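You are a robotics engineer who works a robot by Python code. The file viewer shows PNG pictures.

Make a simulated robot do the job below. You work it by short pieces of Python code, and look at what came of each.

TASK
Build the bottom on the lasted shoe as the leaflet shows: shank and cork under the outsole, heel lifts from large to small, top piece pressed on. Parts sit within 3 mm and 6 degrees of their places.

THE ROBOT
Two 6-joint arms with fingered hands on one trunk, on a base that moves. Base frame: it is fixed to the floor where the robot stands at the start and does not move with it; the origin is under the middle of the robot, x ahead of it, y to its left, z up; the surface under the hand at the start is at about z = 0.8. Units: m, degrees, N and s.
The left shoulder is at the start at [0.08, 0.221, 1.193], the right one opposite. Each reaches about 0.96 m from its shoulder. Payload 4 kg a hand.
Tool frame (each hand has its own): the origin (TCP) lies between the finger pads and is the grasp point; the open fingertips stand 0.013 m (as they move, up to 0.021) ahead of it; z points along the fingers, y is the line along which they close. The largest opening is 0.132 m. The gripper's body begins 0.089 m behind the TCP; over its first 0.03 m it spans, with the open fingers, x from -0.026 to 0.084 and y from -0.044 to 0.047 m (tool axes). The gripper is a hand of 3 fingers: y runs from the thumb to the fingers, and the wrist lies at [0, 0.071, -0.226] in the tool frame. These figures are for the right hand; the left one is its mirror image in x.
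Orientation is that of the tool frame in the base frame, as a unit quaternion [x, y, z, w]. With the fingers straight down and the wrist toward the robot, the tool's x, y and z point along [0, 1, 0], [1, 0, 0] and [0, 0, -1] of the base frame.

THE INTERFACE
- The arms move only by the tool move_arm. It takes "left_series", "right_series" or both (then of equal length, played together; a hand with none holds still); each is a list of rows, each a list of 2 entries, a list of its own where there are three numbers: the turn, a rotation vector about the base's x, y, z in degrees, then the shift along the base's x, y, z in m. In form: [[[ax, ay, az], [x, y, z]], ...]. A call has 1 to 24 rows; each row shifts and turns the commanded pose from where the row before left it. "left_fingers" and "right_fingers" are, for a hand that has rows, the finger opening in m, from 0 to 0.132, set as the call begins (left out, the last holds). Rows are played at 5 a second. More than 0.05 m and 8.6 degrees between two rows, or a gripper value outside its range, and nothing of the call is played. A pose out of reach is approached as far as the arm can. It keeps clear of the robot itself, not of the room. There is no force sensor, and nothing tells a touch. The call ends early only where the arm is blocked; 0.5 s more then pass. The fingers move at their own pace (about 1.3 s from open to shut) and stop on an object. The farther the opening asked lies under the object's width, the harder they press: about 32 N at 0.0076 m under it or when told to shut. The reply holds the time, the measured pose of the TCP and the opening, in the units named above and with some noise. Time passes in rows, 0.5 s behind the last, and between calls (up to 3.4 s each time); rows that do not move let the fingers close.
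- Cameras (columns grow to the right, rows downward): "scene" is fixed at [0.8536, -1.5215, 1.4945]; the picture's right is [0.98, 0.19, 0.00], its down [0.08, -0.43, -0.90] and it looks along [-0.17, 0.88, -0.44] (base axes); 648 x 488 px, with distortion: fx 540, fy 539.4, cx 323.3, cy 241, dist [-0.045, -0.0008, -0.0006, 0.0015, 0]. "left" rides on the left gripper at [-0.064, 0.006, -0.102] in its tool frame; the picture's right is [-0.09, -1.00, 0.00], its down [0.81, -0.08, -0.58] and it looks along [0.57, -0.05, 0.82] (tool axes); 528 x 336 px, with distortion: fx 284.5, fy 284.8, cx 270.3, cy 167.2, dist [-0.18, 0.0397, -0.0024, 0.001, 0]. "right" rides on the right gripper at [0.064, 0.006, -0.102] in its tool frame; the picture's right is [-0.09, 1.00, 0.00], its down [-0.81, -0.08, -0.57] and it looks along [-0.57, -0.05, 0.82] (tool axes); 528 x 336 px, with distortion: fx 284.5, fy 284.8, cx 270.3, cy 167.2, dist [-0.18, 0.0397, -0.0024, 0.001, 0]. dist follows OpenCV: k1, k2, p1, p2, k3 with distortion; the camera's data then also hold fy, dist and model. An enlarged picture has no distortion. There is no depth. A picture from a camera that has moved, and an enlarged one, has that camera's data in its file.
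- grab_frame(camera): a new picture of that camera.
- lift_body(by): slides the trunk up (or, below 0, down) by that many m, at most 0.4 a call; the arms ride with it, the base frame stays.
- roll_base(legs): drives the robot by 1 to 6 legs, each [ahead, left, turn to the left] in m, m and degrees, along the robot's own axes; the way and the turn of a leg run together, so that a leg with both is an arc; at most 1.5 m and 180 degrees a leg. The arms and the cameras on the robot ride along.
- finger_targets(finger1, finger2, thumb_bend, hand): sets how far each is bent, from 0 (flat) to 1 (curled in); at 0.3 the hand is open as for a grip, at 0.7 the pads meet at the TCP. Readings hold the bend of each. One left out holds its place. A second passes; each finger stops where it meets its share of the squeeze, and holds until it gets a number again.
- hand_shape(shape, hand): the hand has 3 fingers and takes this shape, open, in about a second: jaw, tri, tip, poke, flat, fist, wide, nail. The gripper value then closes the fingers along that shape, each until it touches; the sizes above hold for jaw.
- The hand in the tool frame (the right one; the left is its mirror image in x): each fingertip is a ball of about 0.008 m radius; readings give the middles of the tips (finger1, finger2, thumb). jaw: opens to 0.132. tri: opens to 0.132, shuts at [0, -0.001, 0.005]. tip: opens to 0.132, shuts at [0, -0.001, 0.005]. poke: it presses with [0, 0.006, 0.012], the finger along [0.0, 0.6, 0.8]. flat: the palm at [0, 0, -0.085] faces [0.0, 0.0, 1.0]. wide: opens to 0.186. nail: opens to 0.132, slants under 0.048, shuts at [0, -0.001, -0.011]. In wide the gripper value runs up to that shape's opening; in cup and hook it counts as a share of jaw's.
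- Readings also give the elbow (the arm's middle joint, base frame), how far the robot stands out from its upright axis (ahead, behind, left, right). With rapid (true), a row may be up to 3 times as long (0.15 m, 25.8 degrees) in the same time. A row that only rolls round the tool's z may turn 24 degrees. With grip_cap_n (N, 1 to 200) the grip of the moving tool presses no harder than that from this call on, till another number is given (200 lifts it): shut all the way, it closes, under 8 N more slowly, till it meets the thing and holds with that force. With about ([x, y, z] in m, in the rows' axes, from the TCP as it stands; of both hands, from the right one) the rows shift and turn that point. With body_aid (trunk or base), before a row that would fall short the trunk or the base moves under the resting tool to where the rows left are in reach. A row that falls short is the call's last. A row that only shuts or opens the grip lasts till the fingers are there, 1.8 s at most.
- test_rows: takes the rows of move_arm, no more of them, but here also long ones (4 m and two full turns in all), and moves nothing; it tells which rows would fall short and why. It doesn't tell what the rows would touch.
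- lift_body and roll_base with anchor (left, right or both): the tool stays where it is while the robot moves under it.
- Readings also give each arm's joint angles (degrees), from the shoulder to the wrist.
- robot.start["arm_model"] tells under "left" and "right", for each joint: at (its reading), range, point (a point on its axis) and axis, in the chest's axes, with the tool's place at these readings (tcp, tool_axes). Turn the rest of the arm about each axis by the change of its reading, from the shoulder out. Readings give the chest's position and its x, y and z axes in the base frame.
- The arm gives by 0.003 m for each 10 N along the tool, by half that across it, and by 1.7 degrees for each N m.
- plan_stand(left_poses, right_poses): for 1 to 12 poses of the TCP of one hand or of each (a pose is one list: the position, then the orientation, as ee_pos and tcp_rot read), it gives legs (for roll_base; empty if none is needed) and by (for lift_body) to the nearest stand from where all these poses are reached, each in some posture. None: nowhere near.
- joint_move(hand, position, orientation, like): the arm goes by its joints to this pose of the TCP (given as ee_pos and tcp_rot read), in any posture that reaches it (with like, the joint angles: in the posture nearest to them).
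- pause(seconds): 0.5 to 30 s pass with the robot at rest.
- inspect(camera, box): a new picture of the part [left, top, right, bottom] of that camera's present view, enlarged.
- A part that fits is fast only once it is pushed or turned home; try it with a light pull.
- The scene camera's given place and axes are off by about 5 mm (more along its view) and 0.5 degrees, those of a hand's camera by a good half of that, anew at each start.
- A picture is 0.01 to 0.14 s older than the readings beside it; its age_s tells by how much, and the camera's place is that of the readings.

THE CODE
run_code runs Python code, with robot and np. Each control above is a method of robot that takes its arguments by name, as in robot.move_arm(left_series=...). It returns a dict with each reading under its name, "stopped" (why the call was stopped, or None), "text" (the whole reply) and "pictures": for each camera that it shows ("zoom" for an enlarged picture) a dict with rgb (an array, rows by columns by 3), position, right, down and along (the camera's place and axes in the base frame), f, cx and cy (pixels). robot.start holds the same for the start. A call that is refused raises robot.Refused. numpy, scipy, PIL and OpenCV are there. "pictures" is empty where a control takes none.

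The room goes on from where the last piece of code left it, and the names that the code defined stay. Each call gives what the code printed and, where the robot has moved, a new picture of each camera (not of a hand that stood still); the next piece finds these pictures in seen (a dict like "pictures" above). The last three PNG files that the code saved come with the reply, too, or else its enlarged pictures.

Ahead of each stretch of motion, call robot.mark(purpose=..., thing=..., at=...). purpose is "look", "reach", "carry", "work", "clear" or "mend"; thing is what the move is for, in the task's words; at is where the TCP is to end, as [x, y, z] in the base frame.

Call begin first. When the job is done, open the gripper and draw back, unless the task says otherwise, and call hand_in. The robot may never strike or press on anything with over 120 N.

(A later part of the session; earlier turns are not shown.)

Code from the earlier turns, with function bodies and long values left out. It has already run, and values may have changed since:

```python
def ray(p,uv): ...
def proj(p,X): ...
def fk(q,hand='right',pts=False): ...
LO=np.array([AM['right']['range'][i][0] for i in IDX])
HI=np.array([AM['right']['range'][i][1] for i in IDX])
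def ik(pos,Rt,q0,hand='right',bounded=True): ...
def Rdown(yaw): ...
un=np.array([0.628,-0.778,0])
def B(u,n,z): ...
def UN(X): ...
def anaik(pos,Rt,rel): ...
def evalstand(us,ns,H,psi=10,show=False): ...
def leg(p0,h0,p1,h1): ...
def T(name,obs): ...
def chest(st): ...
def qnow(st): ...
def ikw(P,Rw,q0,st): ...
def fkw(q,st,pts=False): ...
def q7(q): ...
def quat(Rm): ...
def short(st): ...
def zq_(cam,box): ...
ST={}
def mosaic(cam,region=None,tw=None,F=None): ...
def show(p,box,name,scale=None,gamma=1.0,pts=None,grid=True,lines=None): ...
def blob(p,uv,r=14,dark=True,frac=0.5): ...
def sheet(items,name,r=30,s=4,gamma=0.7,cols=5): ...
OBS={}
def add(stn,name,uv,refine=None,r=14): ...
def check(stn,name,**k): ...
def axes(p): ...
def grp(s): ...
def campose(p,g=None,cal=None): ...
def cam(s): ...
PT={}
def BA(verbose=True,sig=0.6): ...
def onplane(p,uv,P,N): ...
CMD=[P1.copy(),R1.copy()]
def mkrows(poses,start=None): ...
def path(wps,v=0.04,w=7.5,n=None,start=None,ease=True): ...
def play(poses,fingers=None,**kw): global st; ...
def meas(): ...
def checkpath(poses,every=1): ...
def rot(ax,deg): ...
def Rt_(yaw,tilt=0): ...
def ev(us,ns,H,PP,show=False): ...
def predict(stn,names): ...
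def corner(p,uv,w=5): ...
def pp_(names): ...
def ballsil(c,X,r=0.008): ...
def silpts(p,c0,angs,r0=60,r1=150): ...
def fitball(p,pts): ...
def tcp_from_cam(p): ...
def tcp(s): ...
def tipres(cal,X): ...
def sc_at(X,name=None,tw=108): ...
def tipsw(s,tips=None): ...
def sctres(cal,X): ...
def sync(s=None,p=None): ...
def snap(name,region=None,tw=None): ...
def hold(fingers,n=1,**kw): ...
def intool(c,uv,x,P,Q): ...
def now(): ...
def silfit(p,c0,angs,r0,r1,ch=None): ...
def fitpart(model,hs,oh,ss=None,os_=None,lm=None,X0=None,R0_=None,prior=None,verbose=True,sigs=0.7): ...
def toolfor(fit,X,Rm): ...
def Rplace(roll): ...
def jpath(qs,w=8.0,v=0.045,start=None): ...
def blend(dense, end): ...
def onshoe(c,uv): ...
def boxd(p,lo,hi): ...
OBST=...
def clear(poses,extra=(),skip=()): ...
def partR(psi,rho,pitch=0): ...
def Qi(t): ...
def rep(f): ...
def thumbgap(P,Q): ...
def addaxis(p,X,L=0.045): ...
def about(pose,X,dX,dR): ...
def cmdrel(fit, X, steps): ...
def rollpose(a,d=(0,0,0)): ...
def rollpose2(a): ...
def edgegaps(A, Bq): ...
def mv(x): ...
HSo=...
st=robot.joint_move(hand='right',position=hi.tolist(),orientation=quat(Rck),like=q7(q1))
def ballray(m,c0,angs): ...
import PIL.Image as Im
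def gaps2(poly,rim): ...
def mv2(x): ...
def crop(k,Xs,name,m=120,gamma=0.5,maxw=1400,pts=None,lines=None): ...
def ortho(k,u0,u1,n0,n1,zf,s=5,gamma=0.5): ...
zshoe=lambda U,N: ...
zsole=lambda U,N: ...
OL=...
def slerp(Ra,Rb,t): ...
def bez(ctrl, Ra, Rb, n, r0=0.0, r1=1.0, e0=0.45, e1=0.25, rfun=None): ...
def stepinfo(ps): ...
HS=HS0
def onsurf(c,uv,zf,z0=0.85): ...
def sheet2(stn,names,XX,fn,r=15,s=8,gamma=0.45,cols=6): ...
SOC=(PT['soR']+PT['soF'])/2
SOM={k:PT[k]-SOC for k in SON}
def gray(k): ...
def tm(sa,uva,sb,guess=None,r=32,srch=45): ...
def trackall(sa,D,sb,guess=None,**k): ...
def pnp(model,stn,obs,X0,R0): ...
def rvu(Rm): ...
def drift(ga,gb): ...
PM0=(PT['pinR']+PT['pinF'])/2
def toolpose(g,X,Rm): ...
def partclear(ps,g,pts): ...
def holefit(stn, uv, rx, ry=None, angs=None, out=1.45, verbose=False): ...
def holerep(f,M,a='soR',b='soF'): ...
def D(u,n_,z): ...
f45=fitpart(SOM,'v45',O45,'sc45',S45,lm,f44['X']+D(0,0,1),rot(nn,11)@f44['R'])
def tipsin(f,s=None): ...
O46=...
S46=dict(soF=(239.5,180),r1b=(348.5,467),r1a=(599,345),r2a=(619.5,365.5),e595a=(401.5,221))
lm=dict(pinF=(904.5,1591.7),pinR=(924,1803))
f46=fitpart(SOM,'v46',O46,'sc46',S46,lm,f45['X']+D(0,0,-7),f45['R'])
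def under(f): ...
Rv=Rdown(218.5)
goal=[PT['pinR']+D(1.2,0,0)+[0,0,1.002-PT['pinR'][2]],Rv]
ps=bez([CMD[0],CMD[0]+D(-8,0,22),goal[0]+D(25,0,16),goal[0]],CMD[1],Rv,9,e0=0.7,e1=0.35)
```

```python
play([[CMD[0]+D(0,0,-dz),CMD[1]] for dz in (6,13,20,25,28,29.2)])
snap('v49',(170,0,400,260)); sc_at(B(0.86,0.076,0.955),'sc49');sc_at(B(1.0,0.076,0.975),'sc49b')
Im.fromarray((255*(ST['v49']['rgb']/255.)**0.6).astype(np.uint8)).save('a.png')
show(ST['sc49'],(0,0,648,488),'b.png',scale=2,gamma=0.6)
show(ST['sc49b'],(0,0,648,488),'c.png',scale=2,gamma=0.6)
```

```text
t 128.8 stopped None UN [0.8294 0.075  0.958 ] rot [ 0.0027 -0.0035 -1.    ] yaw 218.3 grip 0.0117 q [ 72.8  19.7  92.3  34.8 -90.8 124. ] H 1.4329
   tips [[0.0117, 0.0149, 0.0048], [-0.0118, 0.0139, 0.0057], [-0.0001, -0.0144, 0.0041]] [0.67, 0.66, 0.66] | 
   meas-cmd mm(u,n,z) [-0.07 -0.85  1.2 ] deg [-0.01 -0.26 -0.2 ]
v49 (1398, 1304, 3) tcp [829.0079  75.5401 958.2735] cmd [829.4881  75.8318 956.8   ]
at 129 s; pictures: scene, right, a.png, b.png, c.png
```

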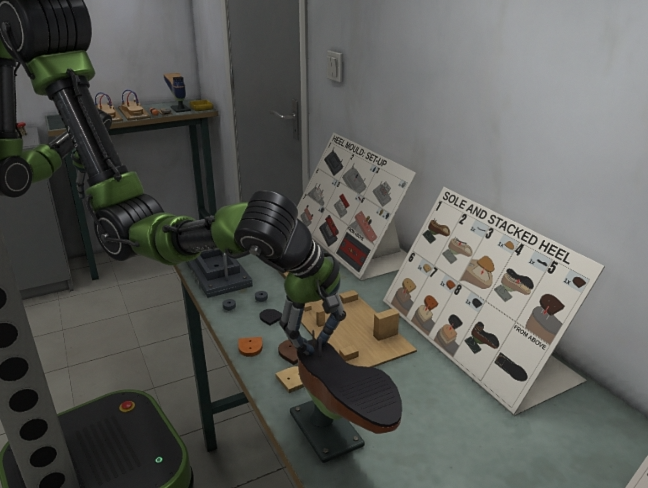

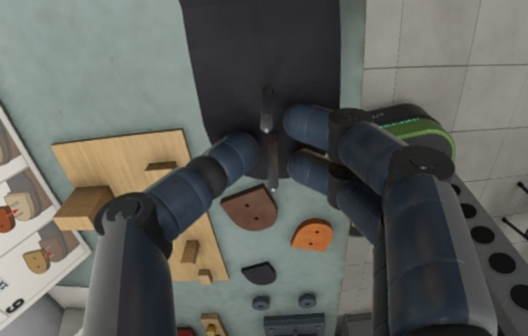

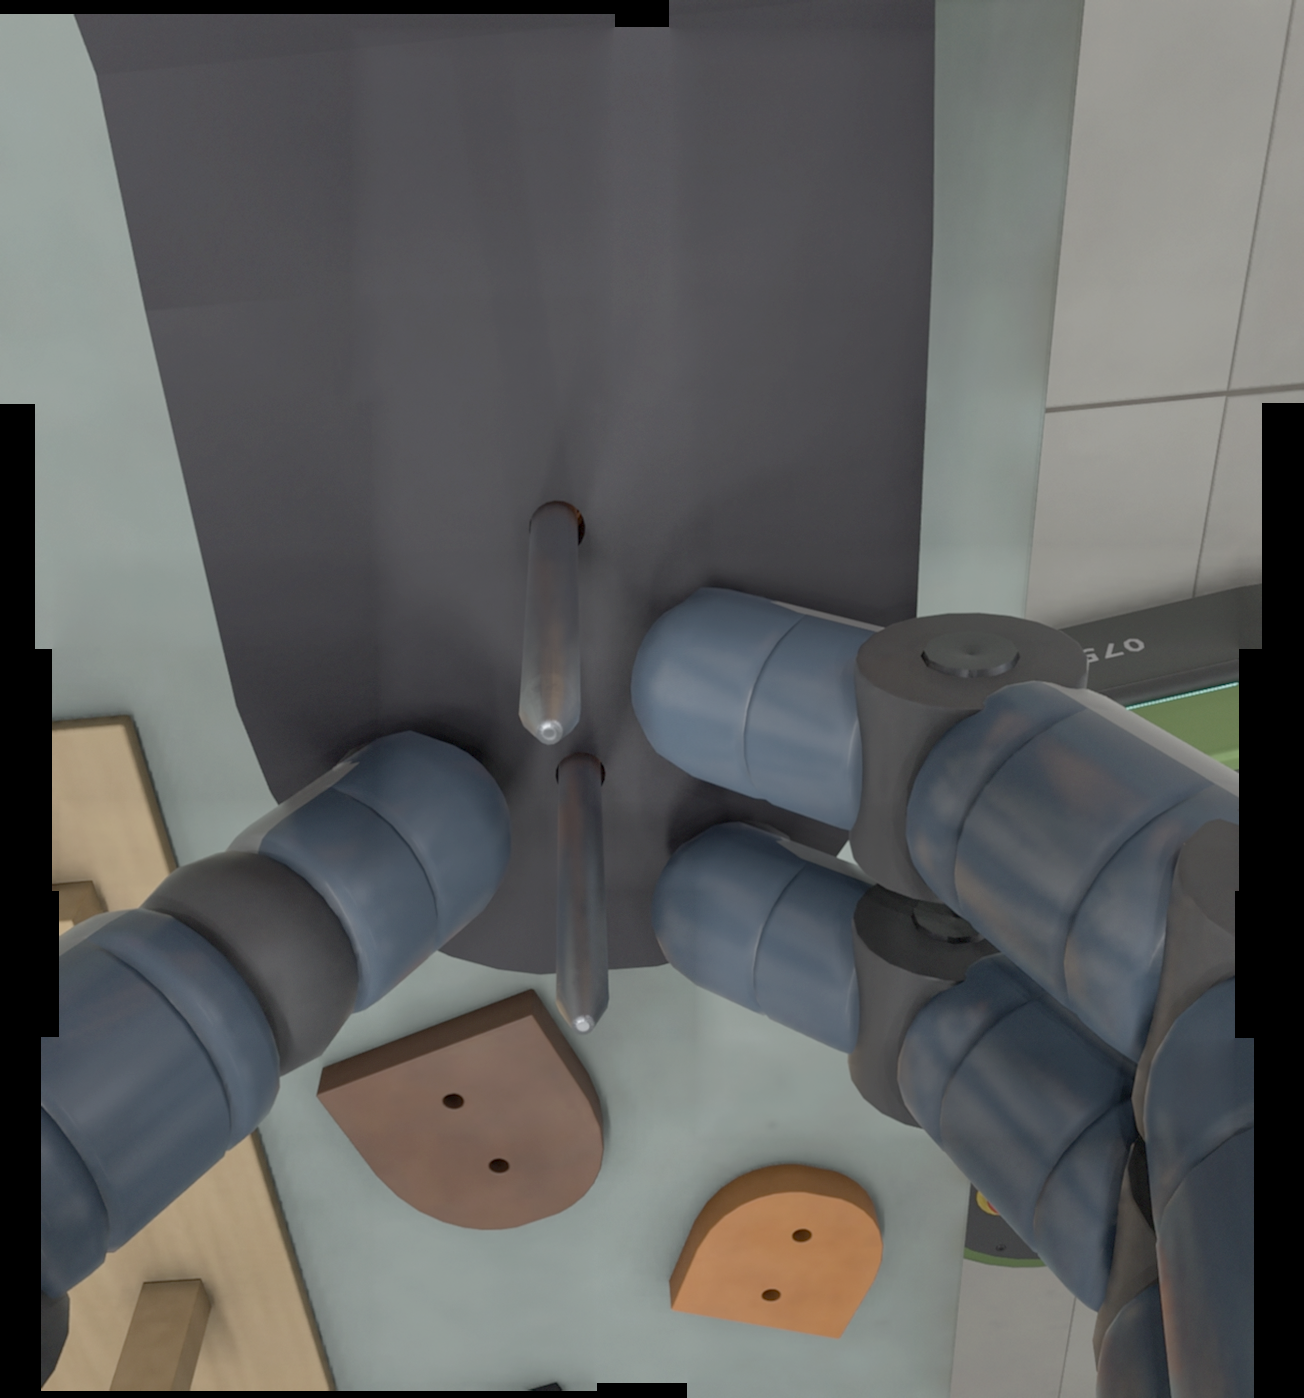

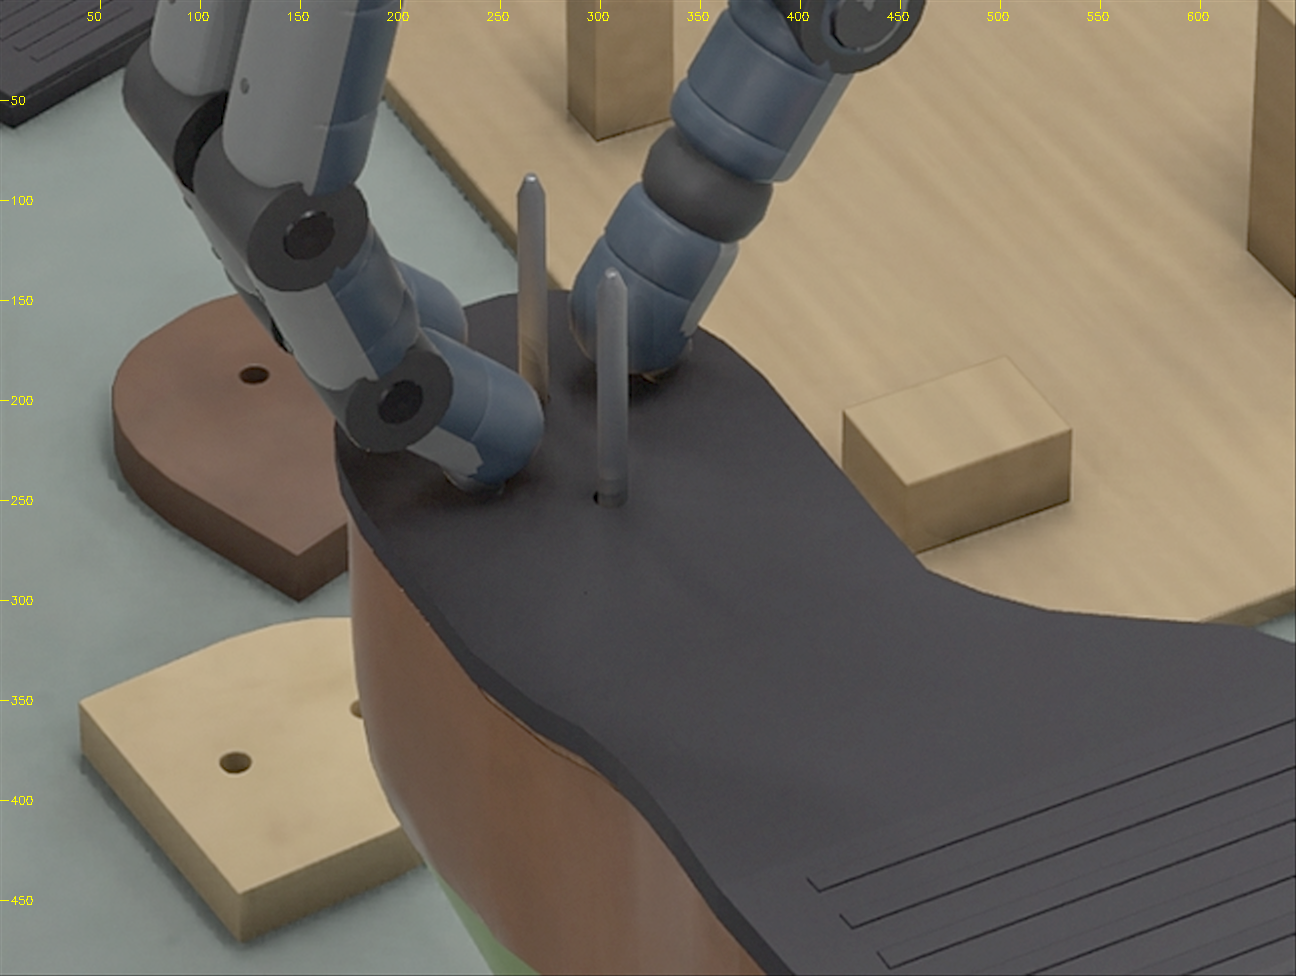

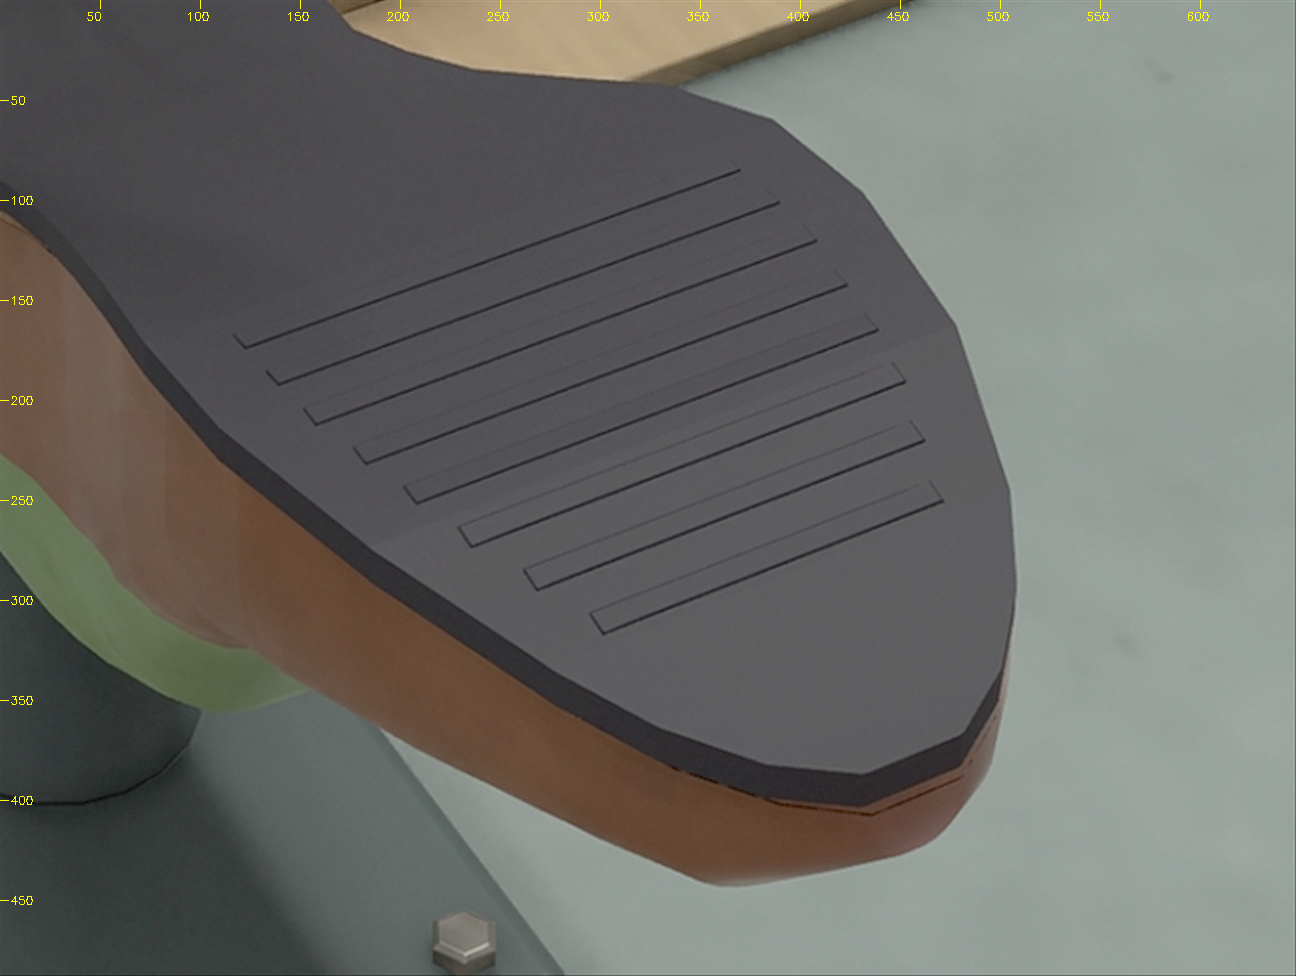

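```python
cs=cam('sc49');cb=cam('sc49b')
S49=dict(soF=(305.2,248.3),e595a=(463,285),r1b=(409.3,445.5),r2b=(426,464))
S49b=dict(r1b=(123,173.8),r1a=(370,85),r2b=(139.5,192),r2a=(389.5,101),r3b=(157.5,212.3),r3a=(408.5,120.3))
O49=dict(soF=(557.3,527.5),soR=(580.5,775.5),e595a=(96,74))
sheet([(k,ST['sc49'],v) for k,v in S49.items()]+[(k,ST['sc49b'],v) for k,v in S49b.items()],'b.png',r=15,s=8,gamma=0.45,cols=5)
lm=dict(pinF=(548,732),pinR=(583,1024),brF=(453,1101),brR=(499,1166),orR=(801.5,1235.5),orF=(771,1295))
sheet([(k,ST['v49'],v) for k,v in list(O49.items())+list(lm.items())],'a.png',r=35,s=4,gamma=0.45,cols=5)
# express second zoom's picks in the first zoom's picture
S49all=dict(S49)
for k,v in S49b.items():
    d=ray(cb,v);d=np.ravel(d[1] if isinstance(d,tuple) else d);S49all[k]=proj(cs,cb['position']+d)[0]
print(S49all)
f49=fitpart(SOM,'v49',O49,'sc49',S49all,lm,PM0+D(0,0,-38),np.eye(3))
holerep(f49,SOM);print('rot',rvu(f49['R']));under(f49)
```

```text
{'soF': (305.2, 248.3), 'e595a': (463, 285), 'r1b': array([409.798 , 444.7385]), 'r2b': array([426.4167, 463.0694]), 'r1a': array([658.5755, 355.2994]), 'r2a': array([678.2158, 371.4146]), 'r3b': array([444.5463, 483.5155]), 'r3a': array([697.3525, 390.8535])}
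part [840.12  75.54 943.57] +- [0.11 0.19 0.26] rot(roll u,pitch n,yaw) [-0.05  0.   51.07] +- [0.08 0.1  0.05]
tcp [828.87  76.02 957.8 ] corr [ 0.29  0.41 -0.47] [ 0.05  0.03 -0.13] res {'hsoF': [0.2, 0.6], 'hsoR': [0.2, -0.5], 'he595a': [0.5, -0.0], 'lpinF': [0.1, -0.6], 'lpinR': [-0.9, 0.4], 'lbrF': [0.1, 0.0], 'lbrR': [-0.3, -0.2], 'lorR': [0.0, 0.1], 'lorF': [-0.1, 0.1], 'ssoF': [0.3, -0.2], 'se595a': [0.7, -0.0], 'sr1b': [-0.1, 0.0], 'sr2b': [-0.2, -0.1], 'sr1a': [-0.1, -0.1], 'sr2a': [0.0, 0.2], 'sr3b': [0.6, -0.0], 'sr3a': [-0.4, -0.0]}
soR - pin [ -0.16  -0.13 -37.1 ]
soF - pin [ -0.1   -0.33 -37.02]
rot [-0.04 -0.02 -0.48]
560 [([852.8, 46.3, 939.1], np.float64(1.0)), ([853.2, 103.4, 939.1], np.float64(1.0))]
623 [([915.7, 44.8, 955.5], np.float64(1.2)), ([916.2, 102.4, 955.4], np.float64(0.9))]
670 [([962.6, 33.8, 976.4], np.float64(1.1)), ([963.3, 116.0, 976.3], np.float64(1.0))]
713 [([1005.6, 38.6, 978.0], np.float64(1.0)), ([1006.3, 114.1, 977.9], np.float64(1.0))]
745 [([1037.8, 54.8, 972.5], np.float64(1.0)), ([1038.1, 99.8, 972.5], np.float64(1.1))]
759 [([1051.9, 74.7, 969.0], np.float64(1.0)), ([1052.0, 83.2, 969.0], np.float64(1.1))]
at 129 s; pictures: b.png, a.png
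```

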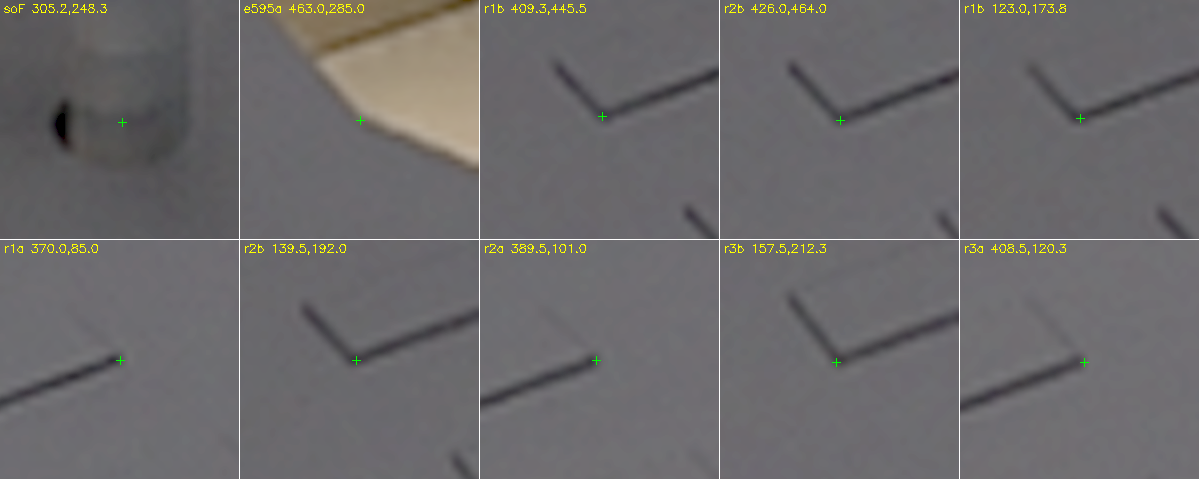

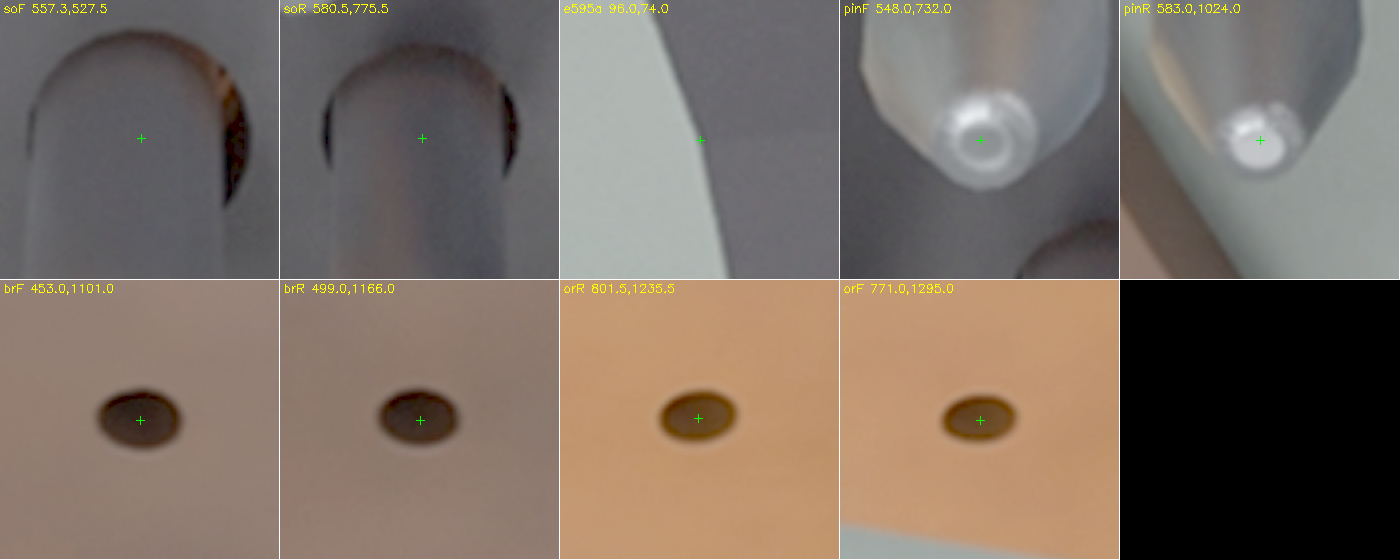

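```python
for k,v in lm.items(): add('v49',k,holefit('v49',v,10,7.3) if k[:2] in('br','or') else v)
BA(verbose=False)
for k in ['brR','brF','brA','brB','tanR','tanF','tanA','tanB','orR','orF','orA','orB','topA','topB','pinR','pinF']: print(k,np.round(UN(PT[k])*1000,1),list(OBS[k]))
zl=lambda U,N: 0*U+810.2
ims=[ortho(k,490,780,0,170,zl,s=4.6,gamma=0.7) for k in ['v2','v49']]
Im.fromarray(np.vstack(ims)).save('a.png')
ims=[ortho(k,490,780,0,170,zl,s=4.6,gamma=0.7) for k in ['v3','sc0']]
Im.fromarray(np.vstack(ims)).save('b.png')
```

```text
brR [645.3 112.8 810.1] ['v2', 'sc0', 'v7', 'v49']
brF [667.9 120.8 810.3] ['v2', 'v7', 'v49']
brA [672.7 153.2 809.9] ['v3', 'v2', 'v7']
brB [692.2  99.  810. ] ['v3', 'v2', 'sc0', 'v7']
tanR [732.1  92.8 810.2] ['v2', 'v1b', 'v3']
tanF [734.   68.9 810.2] ['v2', 'sc0', 'v1b', 'v3']
tanA [708.9  52.7 810.2] ['v2', 'sc0', 'v1b', 'v3', 'v7']
tanB [761.5  57.  810.4] ['v3', 'sc0']
orR [612.6  38.  810.2] ['v2', 'sc0', 'v0', 'v4', 'v49']
orF [590.1  46.3 810.2] ['v2', 'sc0', 'v0', 'v4', 'v49']
orA [586.8  73.2 810. ] ['v2', 'sc0', 'v0', 'v4']
orB [570.1  27.9 810. ] ['v2', 'sc0', 'v0', 'v4']
topA [531.6 151.3 807.5] ['v2', 'sc0', 'v0', 'v3']
topB [546.1 109.1 807.8] ['v2', 'sc0', 'v0', 'v3']
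pinR [828.3  75.8 980.6] ['v2', 'sc0', 'v1a', 'v7', 'v49']
pinF [852.2  75.7 980.7] ['v2', 'sc0', 'v1a', 'v7', 'v26', 'v49']
at 129 s; pictures: a.png, b.png
```

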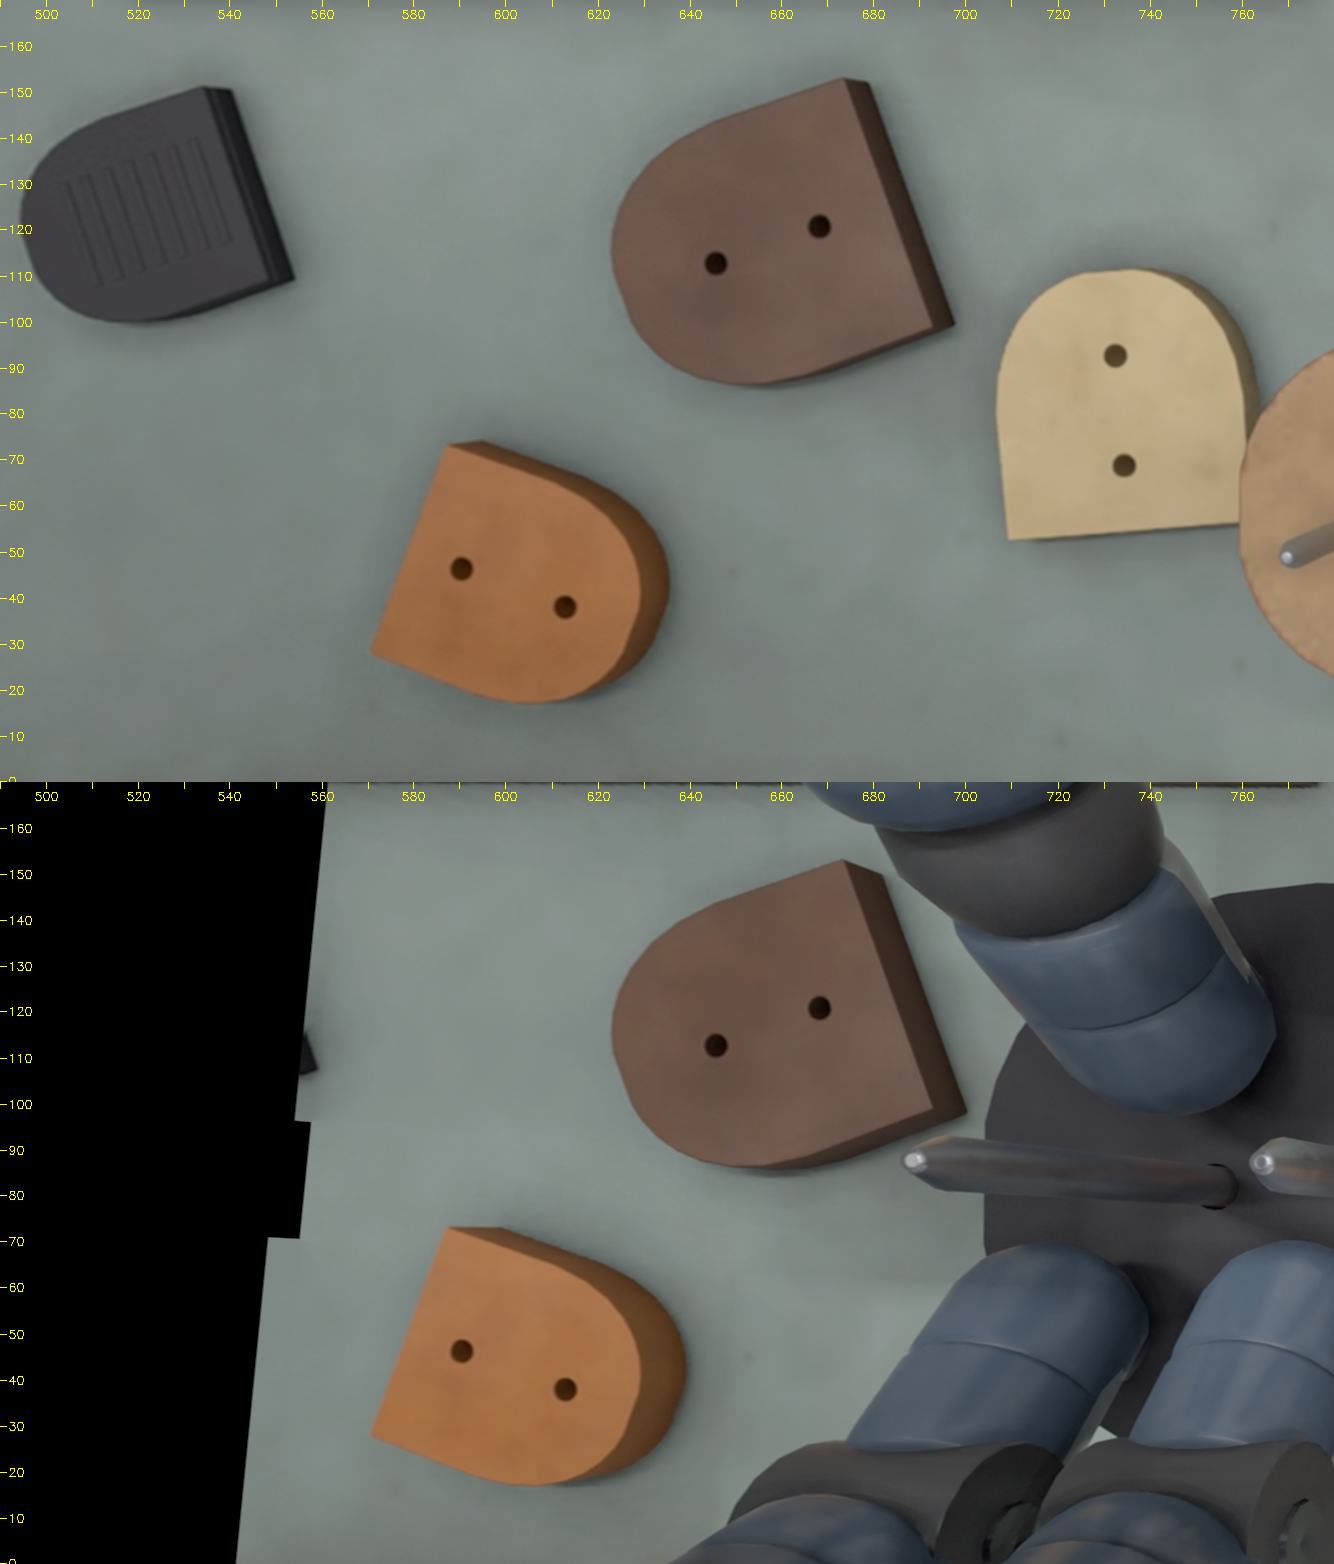

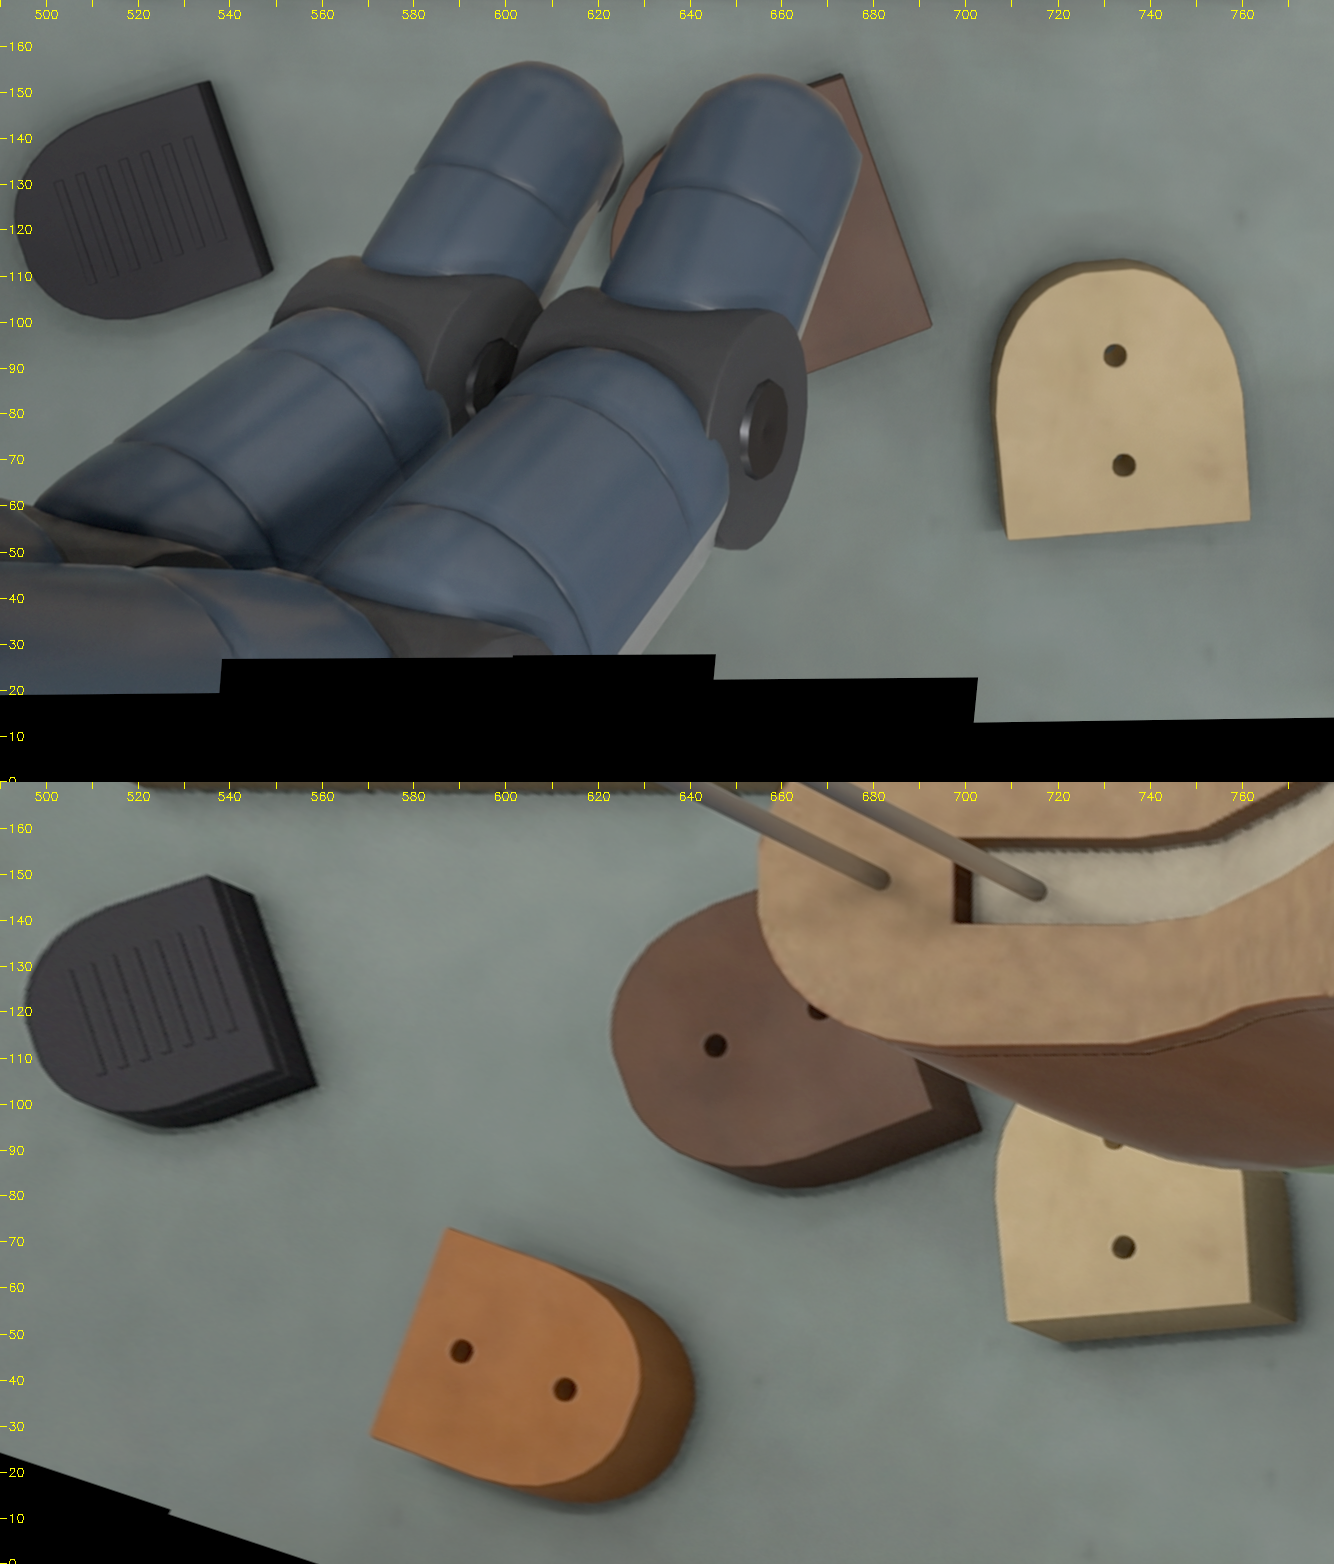

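```python
def axis(a,b): 
    d=PT[b]-PT[a];d[2]=0;return d/np.linalg.norm(d)
def heading(d): return np.degrees(np.arctan2(d[1],d[0]))
def perp(a,b,ref):
    e=axis(a,b);d=np.array([-e[1],e[0],0]);return d if d@ref>0 else -d
AX={}
for nm,h1,h2,a,b in (('br','brR','brF','brA','brB'),('tan','tanR','tanF','tanA','tanB'),('or','orR','orF','orA','orB')):
    d1=axis(h1,h2);d2=perp(a,b,d1);d=d1*0.3+d2*0.7;AX[nm]=d/np.linalg.norm(d)
    print(nm,round(heading(d1),2),round(heading(d2),2),'breast s',round(((PT[a]+PT[b])/2-PT[h1])@AX[nm]*1000,1),'width',round(np.linalg.norm(PT[a]-PT[b])*1000,1),'lat off',round(np.cross(AX[nm],(PT[a]+PT[b])/2-PT[h1])[2]*1000,2))
AX['top']=perp('topA','topB',un);print('top',heading(AX['top']))
print(LO,HI)
q0=qnow(st) if qnow.__code__.co_argcount else qnow()
print(q0)
r=ikw(CMD[0],CMD[1],q0,st);print(r)
```

```text
br -31.45 -31.29 breast s 39.5 width 57.6 lat off 0.03
tan -136.48 -136.42 breast s 38.1 width 52.8 lat off -0.03
or 108.59 108.69 breast s 36.4 width 48.3 lat off 0.06
top -32.127277396526424
[-107.  -66.    2. -164. -115. -172.] [107. 124. 147. 164. 115. 172.]
[ 72.8  19.7  92.3  34.8 -90.8 124. ]
(array([ 72.6203,  19.7966,  91.6513,  34.917 , -90.52  , 123.8753]), np.float64(2.219677992177425e-14))
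at 129 s; pictures: none, as the robot has not moved
```

```python
def sweep(X,yaws,dH,qs):
    out=[];q=np.array(qs,float)
    for y in yaws:
        q,e=ikw(X-[0,0,dH],Rdown(y),q,st);out.append((y,np.round(q).astype(int).tolist(),'%.0e'%e if e>1e-4 else ''))
    return out
sites=dict(br=PT['brR']+AX['br']*0.02,tan=PT['tanR']+AX['tan']*0.012,orange=PT['orR']+AX['or']*0.02,top=(PT['topA']+PT['topB'])/2-AX['top']*0.017)
for k in sites: sites[k][2]=0.8145
sites['heel']=B(0.847,0.0757,0.965);sites['heelhi']=B(0.847,0.0757,1.01)
for dH in (0,0.14):
    print('dH',dH)
    for k,X in sites.items():
        o=sweep(X,np.arange(218,520,10),dH,q0)
        print(k,[(int(y),q[4],q[5],e) if e else (int(y),q[4],q[5]) for y,q,e in o[::3]], 'J1-4',o[0][1][:4],o[18][1][:4])
```

```text
dH 0
br [(218, -66, 129), (248, -84, 101), (278, -102, 77), (308, -115, 52, '3e-02'), (338, -115, 24, '2e-01'), (368, -115, -10, '2e-01'), (398, -115, -41, '1e-01'), (428, -109, -67), (458, -92, -91), (488, -73, -116), (518, -58, -150)] J1-4 [55, 0, 93, 30] [44, 16, 71, -24]
tan [(218, -71, 119), (248, -89, 93), (278, -106, 68), (308, -115, 42, '7e-02'), (338, -115, 11, '2e-01'), (368, -115, -20, '2e-01'), (398, -115, -49, '2e-02'), (428, -102, -74), (458, -85, -99), (488, -67, -126), (518, -55, -163)] J1-4 [66, 5, 88, 34] [53, 20, 67, -29]
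orange [(218, -66, 128), (248, -86, 100), (278, -105, 77), (308, -115, 54, '9e-02'), (338, -115, 25, '3e-01'), (368, -115, -9, '3e-01'), (398, -115, -41, '2e-01'), (428, -113, -66), (458, -96, -89), (488, -76, -113), (518, -58, -146)] J1-4 [57, -15, 108, 31] [43, -4, 95, -23]
top [(218, -58, 149), (248, -75, 116), (278, -94, 91), (308, -112, 68), (338, -115, 42, '2e-01'), (368, -115, 11, '3e-01'), (398, -115, -24, '3e-01'), (428, -115, -53, '9e-02'), (458, -105, -77), (488, -86, -100), (518, -67, -127)] J1-4 [36, -12, 105, 19] [29, 1, 89, -14]
heel [(218, -91, 124), (248, -107, 99), (278, -115, 75, '1e-01'), (308, -114, 30, '2e-01'), (338, -115, 3, '2e-01'), (368, -115, -25, '2e-01'), (398, -107, -50, '3e-01'), (428, -96, -74, '4e-01'), (458, -81, -99, '5e-01'), (488, -66, -130, '6e-01'), (518, -57, -172, '6e-01')] J1-4 [73, 22, 89, 35] [61, 67, 2, -31]
heelhi [(218, -96, 128), (248, -111, 104), (278, -115, 80, '3e-01'), (308, -115, 51, '5e-01'), (338, -115, 5, '7e-01'), (368, -115, -42, '6e-01'), (398, -115, -75, '3e-01'), (428, -115, -98), (458, -99, -122), (488, -87, -148), (518, -81, -172, '8e-02')] J1-4 [73, 25, 94, 35] [61, 31, 79, -40]
dH 0.14
br [(218, -45, 111), (248, -64, 82), (278, -79, 59), (308, -85, 34), (338, -86, 14, '4e-02'), (368, -87, -6, '5e-02'), (398, -84, -25, '2e-02'), (428, -71, -39, '4e-02'), (458, -60, -55, '1e-01'), (488, -44, -72, '2e-01'), (518, -23, -98, '3e-01')] J1-4 [55, 7, 61, 40] [44, 37, 12, -21]
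tan [(218, -50, 100), (248, -68, 73), (278, -76, 47), (308, -82, 27, '6e-02'), (338, -86, 7, '1e-01'), (368, -85, -12, '9e-02'), (398, -80, -31, '5e-02'), (428, -66, -45, '2e-02'), (458, -54, -61, '1e-01'), (488, -36, -79, '2e-01'), (518, -13, -116, '3e-01')] J1-4 [66, 12, 54, 44] [53, 37, 12, -26]
orange [(218, -47, 111), (248, -68, 84), (278, -86, 62), (308, -98, 40), (338, -105, 18), (368, -106, -6), (398, -102, -29), (428, -92, -52), (458, -77, -73), (488, -57, -97), (518, -37, -132)] J1-4 [57, -10, 79, 40] [41, 8, 59, -20]
top [(218, -36, 136), (248, -56, 99), (278, -75, 74), (308, -90, 52), (338, -99, 30), (368, -103, 7), (398, -102, -16), (428, -96, -39), (458, -85, -61), (488, -68, -83), (518, -47, -111)] J1-4 [36, -7, 76, 29] [28, 16, 48, -12]
heel [(218, -72, 110), (248, -89, 84), (278, -102, 57), (308, -106, 29), (338, -104, 3, '1e-02'), (368, -97, -20), (398, -89, -42, '6e-02'), (428, -78, -63, '2e-01'), (458, -64, -85, '3e-01'), (488, -46, -116, '4e-01'), (518, -34, -172, '4e-01')] J1-4 [73, 21, 68, 37] [61, 56, 2, -30]
heelhi [(218, -79, 115), (248, -95, 89), (278, -109, 63), (308, -115, 33, '5e-02'), (338, -115, 3, '5e-02'), (368, -115, -26, '6e-02'), (398, -112, -57), (428, -98, -83), (458, -82, -109), (488, -67, -139), (518, -59, -172, '5e-02')] J1-4 [73, 20, 76, 36] [61, 35, 53, -33]
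at 129 s; pictures: none, as the robot has not moved
```

```python
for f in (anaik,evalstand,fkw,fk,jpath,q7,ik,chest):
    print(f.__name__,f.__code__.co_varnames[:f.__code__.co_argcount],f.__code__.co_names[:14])
print(fkw(q0,st))
print([k for k in st.keys()])
```

```text
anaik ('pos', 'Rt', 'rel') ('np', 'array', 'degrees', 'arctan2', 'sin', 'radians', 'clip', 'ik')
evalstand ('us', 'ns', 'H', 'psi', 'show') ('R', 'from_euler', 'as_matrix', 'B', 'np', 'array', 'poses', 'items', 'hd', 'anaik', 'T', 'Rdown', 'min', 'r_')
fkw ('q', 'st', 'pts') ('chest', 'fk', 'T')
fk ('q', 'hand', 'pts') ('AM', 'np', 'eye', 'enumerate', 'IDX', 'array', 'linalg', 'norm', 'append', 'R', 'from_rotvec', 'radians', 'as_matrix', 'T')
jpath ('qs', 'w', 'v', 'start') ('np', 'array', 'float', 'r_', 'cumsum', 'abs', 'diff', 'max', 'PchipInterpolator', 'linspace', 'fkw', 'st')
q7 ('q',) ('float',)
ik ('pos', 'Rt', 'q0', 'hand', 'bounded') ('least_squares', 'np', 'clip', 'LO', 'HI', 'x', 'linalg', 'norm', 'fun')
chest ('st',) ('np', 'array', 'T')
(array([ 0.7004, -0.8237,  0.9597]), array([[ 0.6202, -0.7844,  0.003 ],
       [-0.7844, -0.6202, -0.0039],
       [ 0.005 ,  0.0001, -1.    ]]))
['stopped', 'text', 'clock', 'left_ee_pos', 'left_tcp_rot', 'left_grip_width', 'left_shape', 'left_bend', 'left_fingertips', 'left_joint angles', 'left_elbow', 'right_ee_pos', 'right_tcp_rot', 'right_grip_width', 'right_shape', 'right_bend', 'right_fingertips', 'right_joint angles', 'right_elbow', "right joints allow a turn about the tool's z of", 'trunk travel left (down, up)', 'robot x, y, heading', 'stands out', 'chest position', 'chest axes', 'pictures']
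at 129 s; pictures: none, as the robot has not moved
```

```python
def ikr(Pw,Rw,dH=0,seed=None):
    best=None
    yaw=heading(Rw[:,1]);yaw=(yaw-170)%360+170
    g7=np.clip(115-(yaw-218)*0.87,-165,165);g4=38*np.cos(np.radians(yaw-218))
    seeds=([] if seed is None else [np.r_[seed[:2],max(seed[2],35),seed[3:]]])+[np.array([60,15,70,g4,-85,g7]),np.array([50,0,95,g4,-100,g7])]
    for s_ in seeds:
        q,e=ikw(Pw-np.array([0,0,dH]),Rw,np.array(s_,float),st)
        if best is None or e<best[1]: best=(q,e)
        if e<1e-6: break
    return best
def row(X,yaws,dH):
    o=[]
    for y in yaws:
        q,e=ikr(X,Rdown(y),dH);o.append('%d:(%d,%d,%d)%s'%(y,q[2],q[4],q[5],'' if e<1e-4 else ' X%.2f'%e))
    return ' '.join(o)
for dH in (0,0.04,0.07,0.10,0.13):
    print('dH',dH)
    print('  tan   ',row(sites['tan'],[403.5,493.5],dH),' | up',row(sites['tan']+[0,0,0.17],[403.5,440,488],dH))
    print('  orange',row(sites['orange'],[198.7,288.7,378.7,468.7],dH),' | up',row(sites['orange']+[0,0,0.05],[220,260,300,340,380,420],dH))
    print('  heel  ',row(sites['heel'],[218.5,308.5,398.5,488.5],dH),' | hi',row(sites['heelhi'],[218.5,308.5,398.5,488.5],dH))
    print('  br    ',row(sites['br'],[238.7,418.7],dH),' top',row(sites['top'],[238],dH))
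```

```text
dH 0
  tan    403:(68,-113,-53) 493:(89,-63,-132)  | up 403:(102,-114,-73) X0.40 440:(102,-114,-103) X0.02 488:(112,-91,-140)
  orange 198:(109,-56,151) 288:(96,-111,69) 378:(95,-114,-21) X0.28 468:(103,-88,-97)  | up 220:(116,-74,129) 260:(109,-100,96) 300:(105,-114,65) X0.14 340:(107,-114,25) X0.39 380:(107,-114,-24) X0.40 420:(105,-114,-65) X0.15
  heel   218:(89,-91,123) 308:(2,-113,29) X0.21 398:(69,-114,-69) X0.21 488:(94,-80,-145)  | hi 218:(93,-96,127) 308:(77,-114,49) X0.55 398:(79,-114,-75) X0.32 488:(98,-86,-148)
  br     238:(89,-78,108) 418:(74,-112,-58)  top 238:(103,-68,125)
dH 0.04
  tan    403:(58,-107,-49) 493:(82,-57,-128)  | up 403:(95,-114,-68) X0.31 440:(97,-111,-98) 488:(107,-85,-137)
  orange 198:(102,-49,149) 288:(89,-105,65) 378:(85,-114,-19) X0.17 468:(95,-83,-92)  | up 220:(109,-68,126) 260:(103,-95,91) 300:(97,-114,61) X0.05 340:(98,-114,23) X0.30 380:(98,-114,-23) X0.30 420:(97,-114,-61) X0.06
  heel   218:(84,-86,119) 308:(14,-114,30) X0.17 398:(61,-114,-64) X0.10 488:(89,-74,-143)  | hi 218:(89,-91,123) 308:(2,-114,30) X0.22 398:(71,-114,-70) X0.22 488:(94,-80,-146)
  br     238:(81,-73,104) 418:(66,-106,-54)  top 238:(96,-62,121)
dH 0.07
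  tan    403:(49,-101,-46) 493:(75,-53,-124)  | up 403:(90,-114,-65) X0.24 440:(93,-108,-95) 488:(104,-81,-134)
  orange 198:(96,-45,146) 288:(83,-101,61) 378:(76,-114,-17) X0.08 468:(89,-79,-89)  | up 220:(104,-64,123) 260:(98,-91,88) 300:(91,-114,58) 340:(90,-114,22) X0.22 380:(90,-114,-21) X0.22 420:(91,-114,-57)
  heel   218:(80,-82,116) 308:(25,-114,31) X0.12 398:(57,-114,-60) X0.01 488:(85,-70,-141)  | hi 218:(86,-87,121) 308:(2,-110,28) X0.18 398:(64,-114,-66) X0.14 488:(91,-76,-144)
  br     238:(75,-68,100) 418:(58,-101,-51)  top 238:(90,-58,118)
dH 0.1
  tan    403:(37,-94,-42) 493:(68,-48,-120)  | up 403:(83,-114,-62) X0.17 440:(89,-104,-91) 488:(100,-76,-132)
  orange 198:(90,-40,144) 288:(76,-97,58) 378:(68,-113,-16) 468:(83,-75,-85)  | up 220:(98,-60,120) 260:(92,-87,85) 300:(85,-109,55) 340:(82,-114,20) X0.14 380:(82,-114,-19) X0.14 420:(85,-110,-54)
  heel   218:(75,-78,113) 308:(36,-114,32) X0.04 398:(51,-110,-56) 488:(80,-65,-138)  | hi 218:(82,-84,118) 308:(19,-114,31) X0.15 398:(59,-114,-62) X0.06 488:(87,-72,-142)
  br     238:(67,-64,96) 418:(48,-95,-47)  top 238:(83,-54,114)
dH 0.13
  tan    403:(12,-80,-34) X0.01 493:(60,-43,-115)  | up 403:(76,-114,-58) X0.09 440:(84,-100,-88) 488:(95,-72,-129)
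  orange 198:(83,-35,140) 288:(68,-92,55) 378:(60,-107,-14) 468:(76,-71,-82)  | up 220:(92,-56,117) 260:(86,-83,82) 300:(78,-105,52) 340:(74,-114,18) X0.04 380:(73,-114,-18) X0.04 420:(78,-105,-51)
  heel   218:(69,-74,110) 308:(31,-109,29) 398:(43,-105,-53) 488:(75,-61,-136)  | hi 218:(77,-80,115) 308:(31,-114,32) X0.08 398:(54,-113,-58) 488:(83,-68,-140)
  br     238:(59,-59,92) 418:(35,-88,-43)  top 238:(76,-50,110)
at 129 s; pictures: none, as the robot has not moved
```

```python
OBST['heel']=((0.800,0.043,0.8),(0.885,0.108,0.947));OBST['waist']=((0.885,0.042,0.8),(0.92,0.108,0.963));OBST['fore']=((0.92,0.03,0.8),(1.056,0.125,0.985))
OBST['board']=((0.507,0.173,0.8),(0.772,0.34,0.805));OBST['blk']=((0.71,0.195,0.8),(0.74,0.222,0.822))
OBST['tan']=((0.706,0.052,0.8),(0.762,0.112,0.8105))
print(np.round(np.array([np.r_[h[0],h[1]] if len(h)==2 else h for h in HSo],float),3))
def gripose(nm,s,yaw,z):
    X=PT[nm+'R']+AX[nm]*s;X[2]=z;return [X,Rdown(yaw)]
Gbr=gripose('br',0.0205,heading(AX['br'])+270,0.8146)
ps=bez([CMD[0],CMD[0]+D(-6,0,38),B(0.74,0.095,0.99),Gbr[0]+D(4,-1,85),Gbr[0]],CMD[1],Gbr[1],12,r0=0.12,r1=0.85,e0=0.45,e1=0.2)
for q in ps: print(np.round(UN(q[0])*1000,1))
print([s for s in stepinfo(ps)])
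def clearo(ps):
    global HS
    h=HS;HS=HSo
    try: return {k:v for k,v in clear(ps).items() if v[0]<0.05}
    finally: HS=h
print(clearo(ps));checkpath(ps,every=3)
```

```text
[[ 0.    -0.042  0.004  0.011]
 [ 0.    -0.047 -0.015  0.011]
 [ 0.    -0.05  -0.045  0.014]
 [ 0.012  0.042  0.005  0.011]
 [-0.012  0.042  0.005  0.011]
 [ 0.012  0.05  -0.045  0.014]
 [-0.012  0.05  -0.045  0.014]]
[825.4  76.3 969.7]
[808.   79.8 984.1]
[778.8  86.7 984. ]
[751.4  93.8 973.5]
[726.9 100.7 957.3]
[705.8 106.9 936.5]
[689.2 112.  911.8]
[677.1 115.8 884.3]
[669.3 118.3 855.1]
[666.1 119.2 834.2]
[664.9 119.6 820.6]
[664.6 119.7 814.6]
[(np.float64(13.6), np.float64(0.0)), (np.float64(22.9), np.float64(0.1)), (np.float64(29.9), np.float64(2.1)), (np.float64(30.2), np.float64(2.9)), (np.float64(30.2), np.float64(3.4)), (np.float64(30.2), np.float64(3.6)), (np.float64(30.2), np.float64(3.4)), (np.float64(30.2), np.float64(2.8)), (np.float64(30.3), np.float64(1.8)), (np.float64(21.2), np.float64(0.0)), (np.float64(13.6), np.float64(0.0)), (np.float64(6.1), np.float64(0.0))]
{'bench': (-0.002, 11, (0.012, 0.042, 0.005)), 'heel': (0.009, 0, (-0.012, 0.042, 0.005)), 'waist': (0.038, 0, (0.012, 0.042, 0.005)), 'pins': (0.025, 1, (0.012, 0.042, 0.005)), 'post': (0.043, 11, (0, -0.05, -0.045)), 'board': (0.004, 11, (0, -0.042, 0.004)), 'tan': (0.005, 11, (0.012, 0.042, 0.005))}
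0 [0.8254 0.0763 0.9697] [ 72.  20.  94.  35. -92. 125.] err 0.0 margin 22.8
3 [0.7514 0.0938 0.9735] [ 66.  13. 105.  35. -95. 128.] err 0.0 margin 20.2
6 [0.6892 0.112  0.9118] [ 60.   6. 103.  36. -90. 120.] err 0.0 margin 25.0
9 [0.6661 0.1192 0.8342] [ 58.   4.  93.  37. -81. 111.] err 0.0 margin 33.9
11 [0.6646 0.1197 0.8146] [ 58.   4.  89.  37. -78. 109.] err 0.0 margin 36.6
at 129 s; pictures: none, as the robot has not moved
```

```python
cl={k:v for k,v in clear(ps).items() if v[0]<0.05};print(cl)
assert cl['heel'][0]>-0.004
robot.mark(purpose="reach",thing="largest heel lift (brown)",at=[float(x) for x in np.round(Gbr[0],4)])
play(ps,fingers=0.068,grip_cap_n=200)
snap('v50',(130,20,430,250)); sc_at(B(0.665,0.12,0.82),'sc50')
Im.fromarray((255*(ST['v50']['rgb']/255.)**0.7).astype(np.uint8)).save('a.png')
show(ST['sc50'],(0,0,648,488),'b.png',scale=2,gamma=0.6)
```

```text
{'bench': (-0.001, 11, (0, -0.009, 0.004)), 'heel': (0.008, 0, (-0.012, 0.008, 0.005)), 'waist': (0.038, 0, (0.012, 0.008, 0.005)), 'pins': (-0.005, 0, (0.012, 0.008, 0.005)), 'board': (0.032, 11, (0, -0.016, -0.008)), 'tan': (0.014, 11, (0.012, 0.026, -0.007))}
t 131.6 stopped None UN [0.6638 0.1191 0.8157] rot [ 0.0028 -0.0049 -1.    ] yaw 238.53 grip 0.0685 q [ 57.6   3.1  90.2  37.4 -78.6 109. ] H 1.4321
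   tips [[0.0122, 0.0424, 0.0046], [-0.0115, 0.0421, 0.0045], [0.0004, -0.0429, 0.0042]] [0.49, 0.5, 0.5] | 
   meas-cmd mm(u,n,z) [-0.78 -0.59  1.1 ] deg [-0.05 -0.32 -0.13]
v50 (1250, 1676, 3) tcp [663.2226 119.5422 814.2504] cmd [664.5935 119.6864 814.6   ]
at 132 s; pictures: scene, right, a.png, b.png
```

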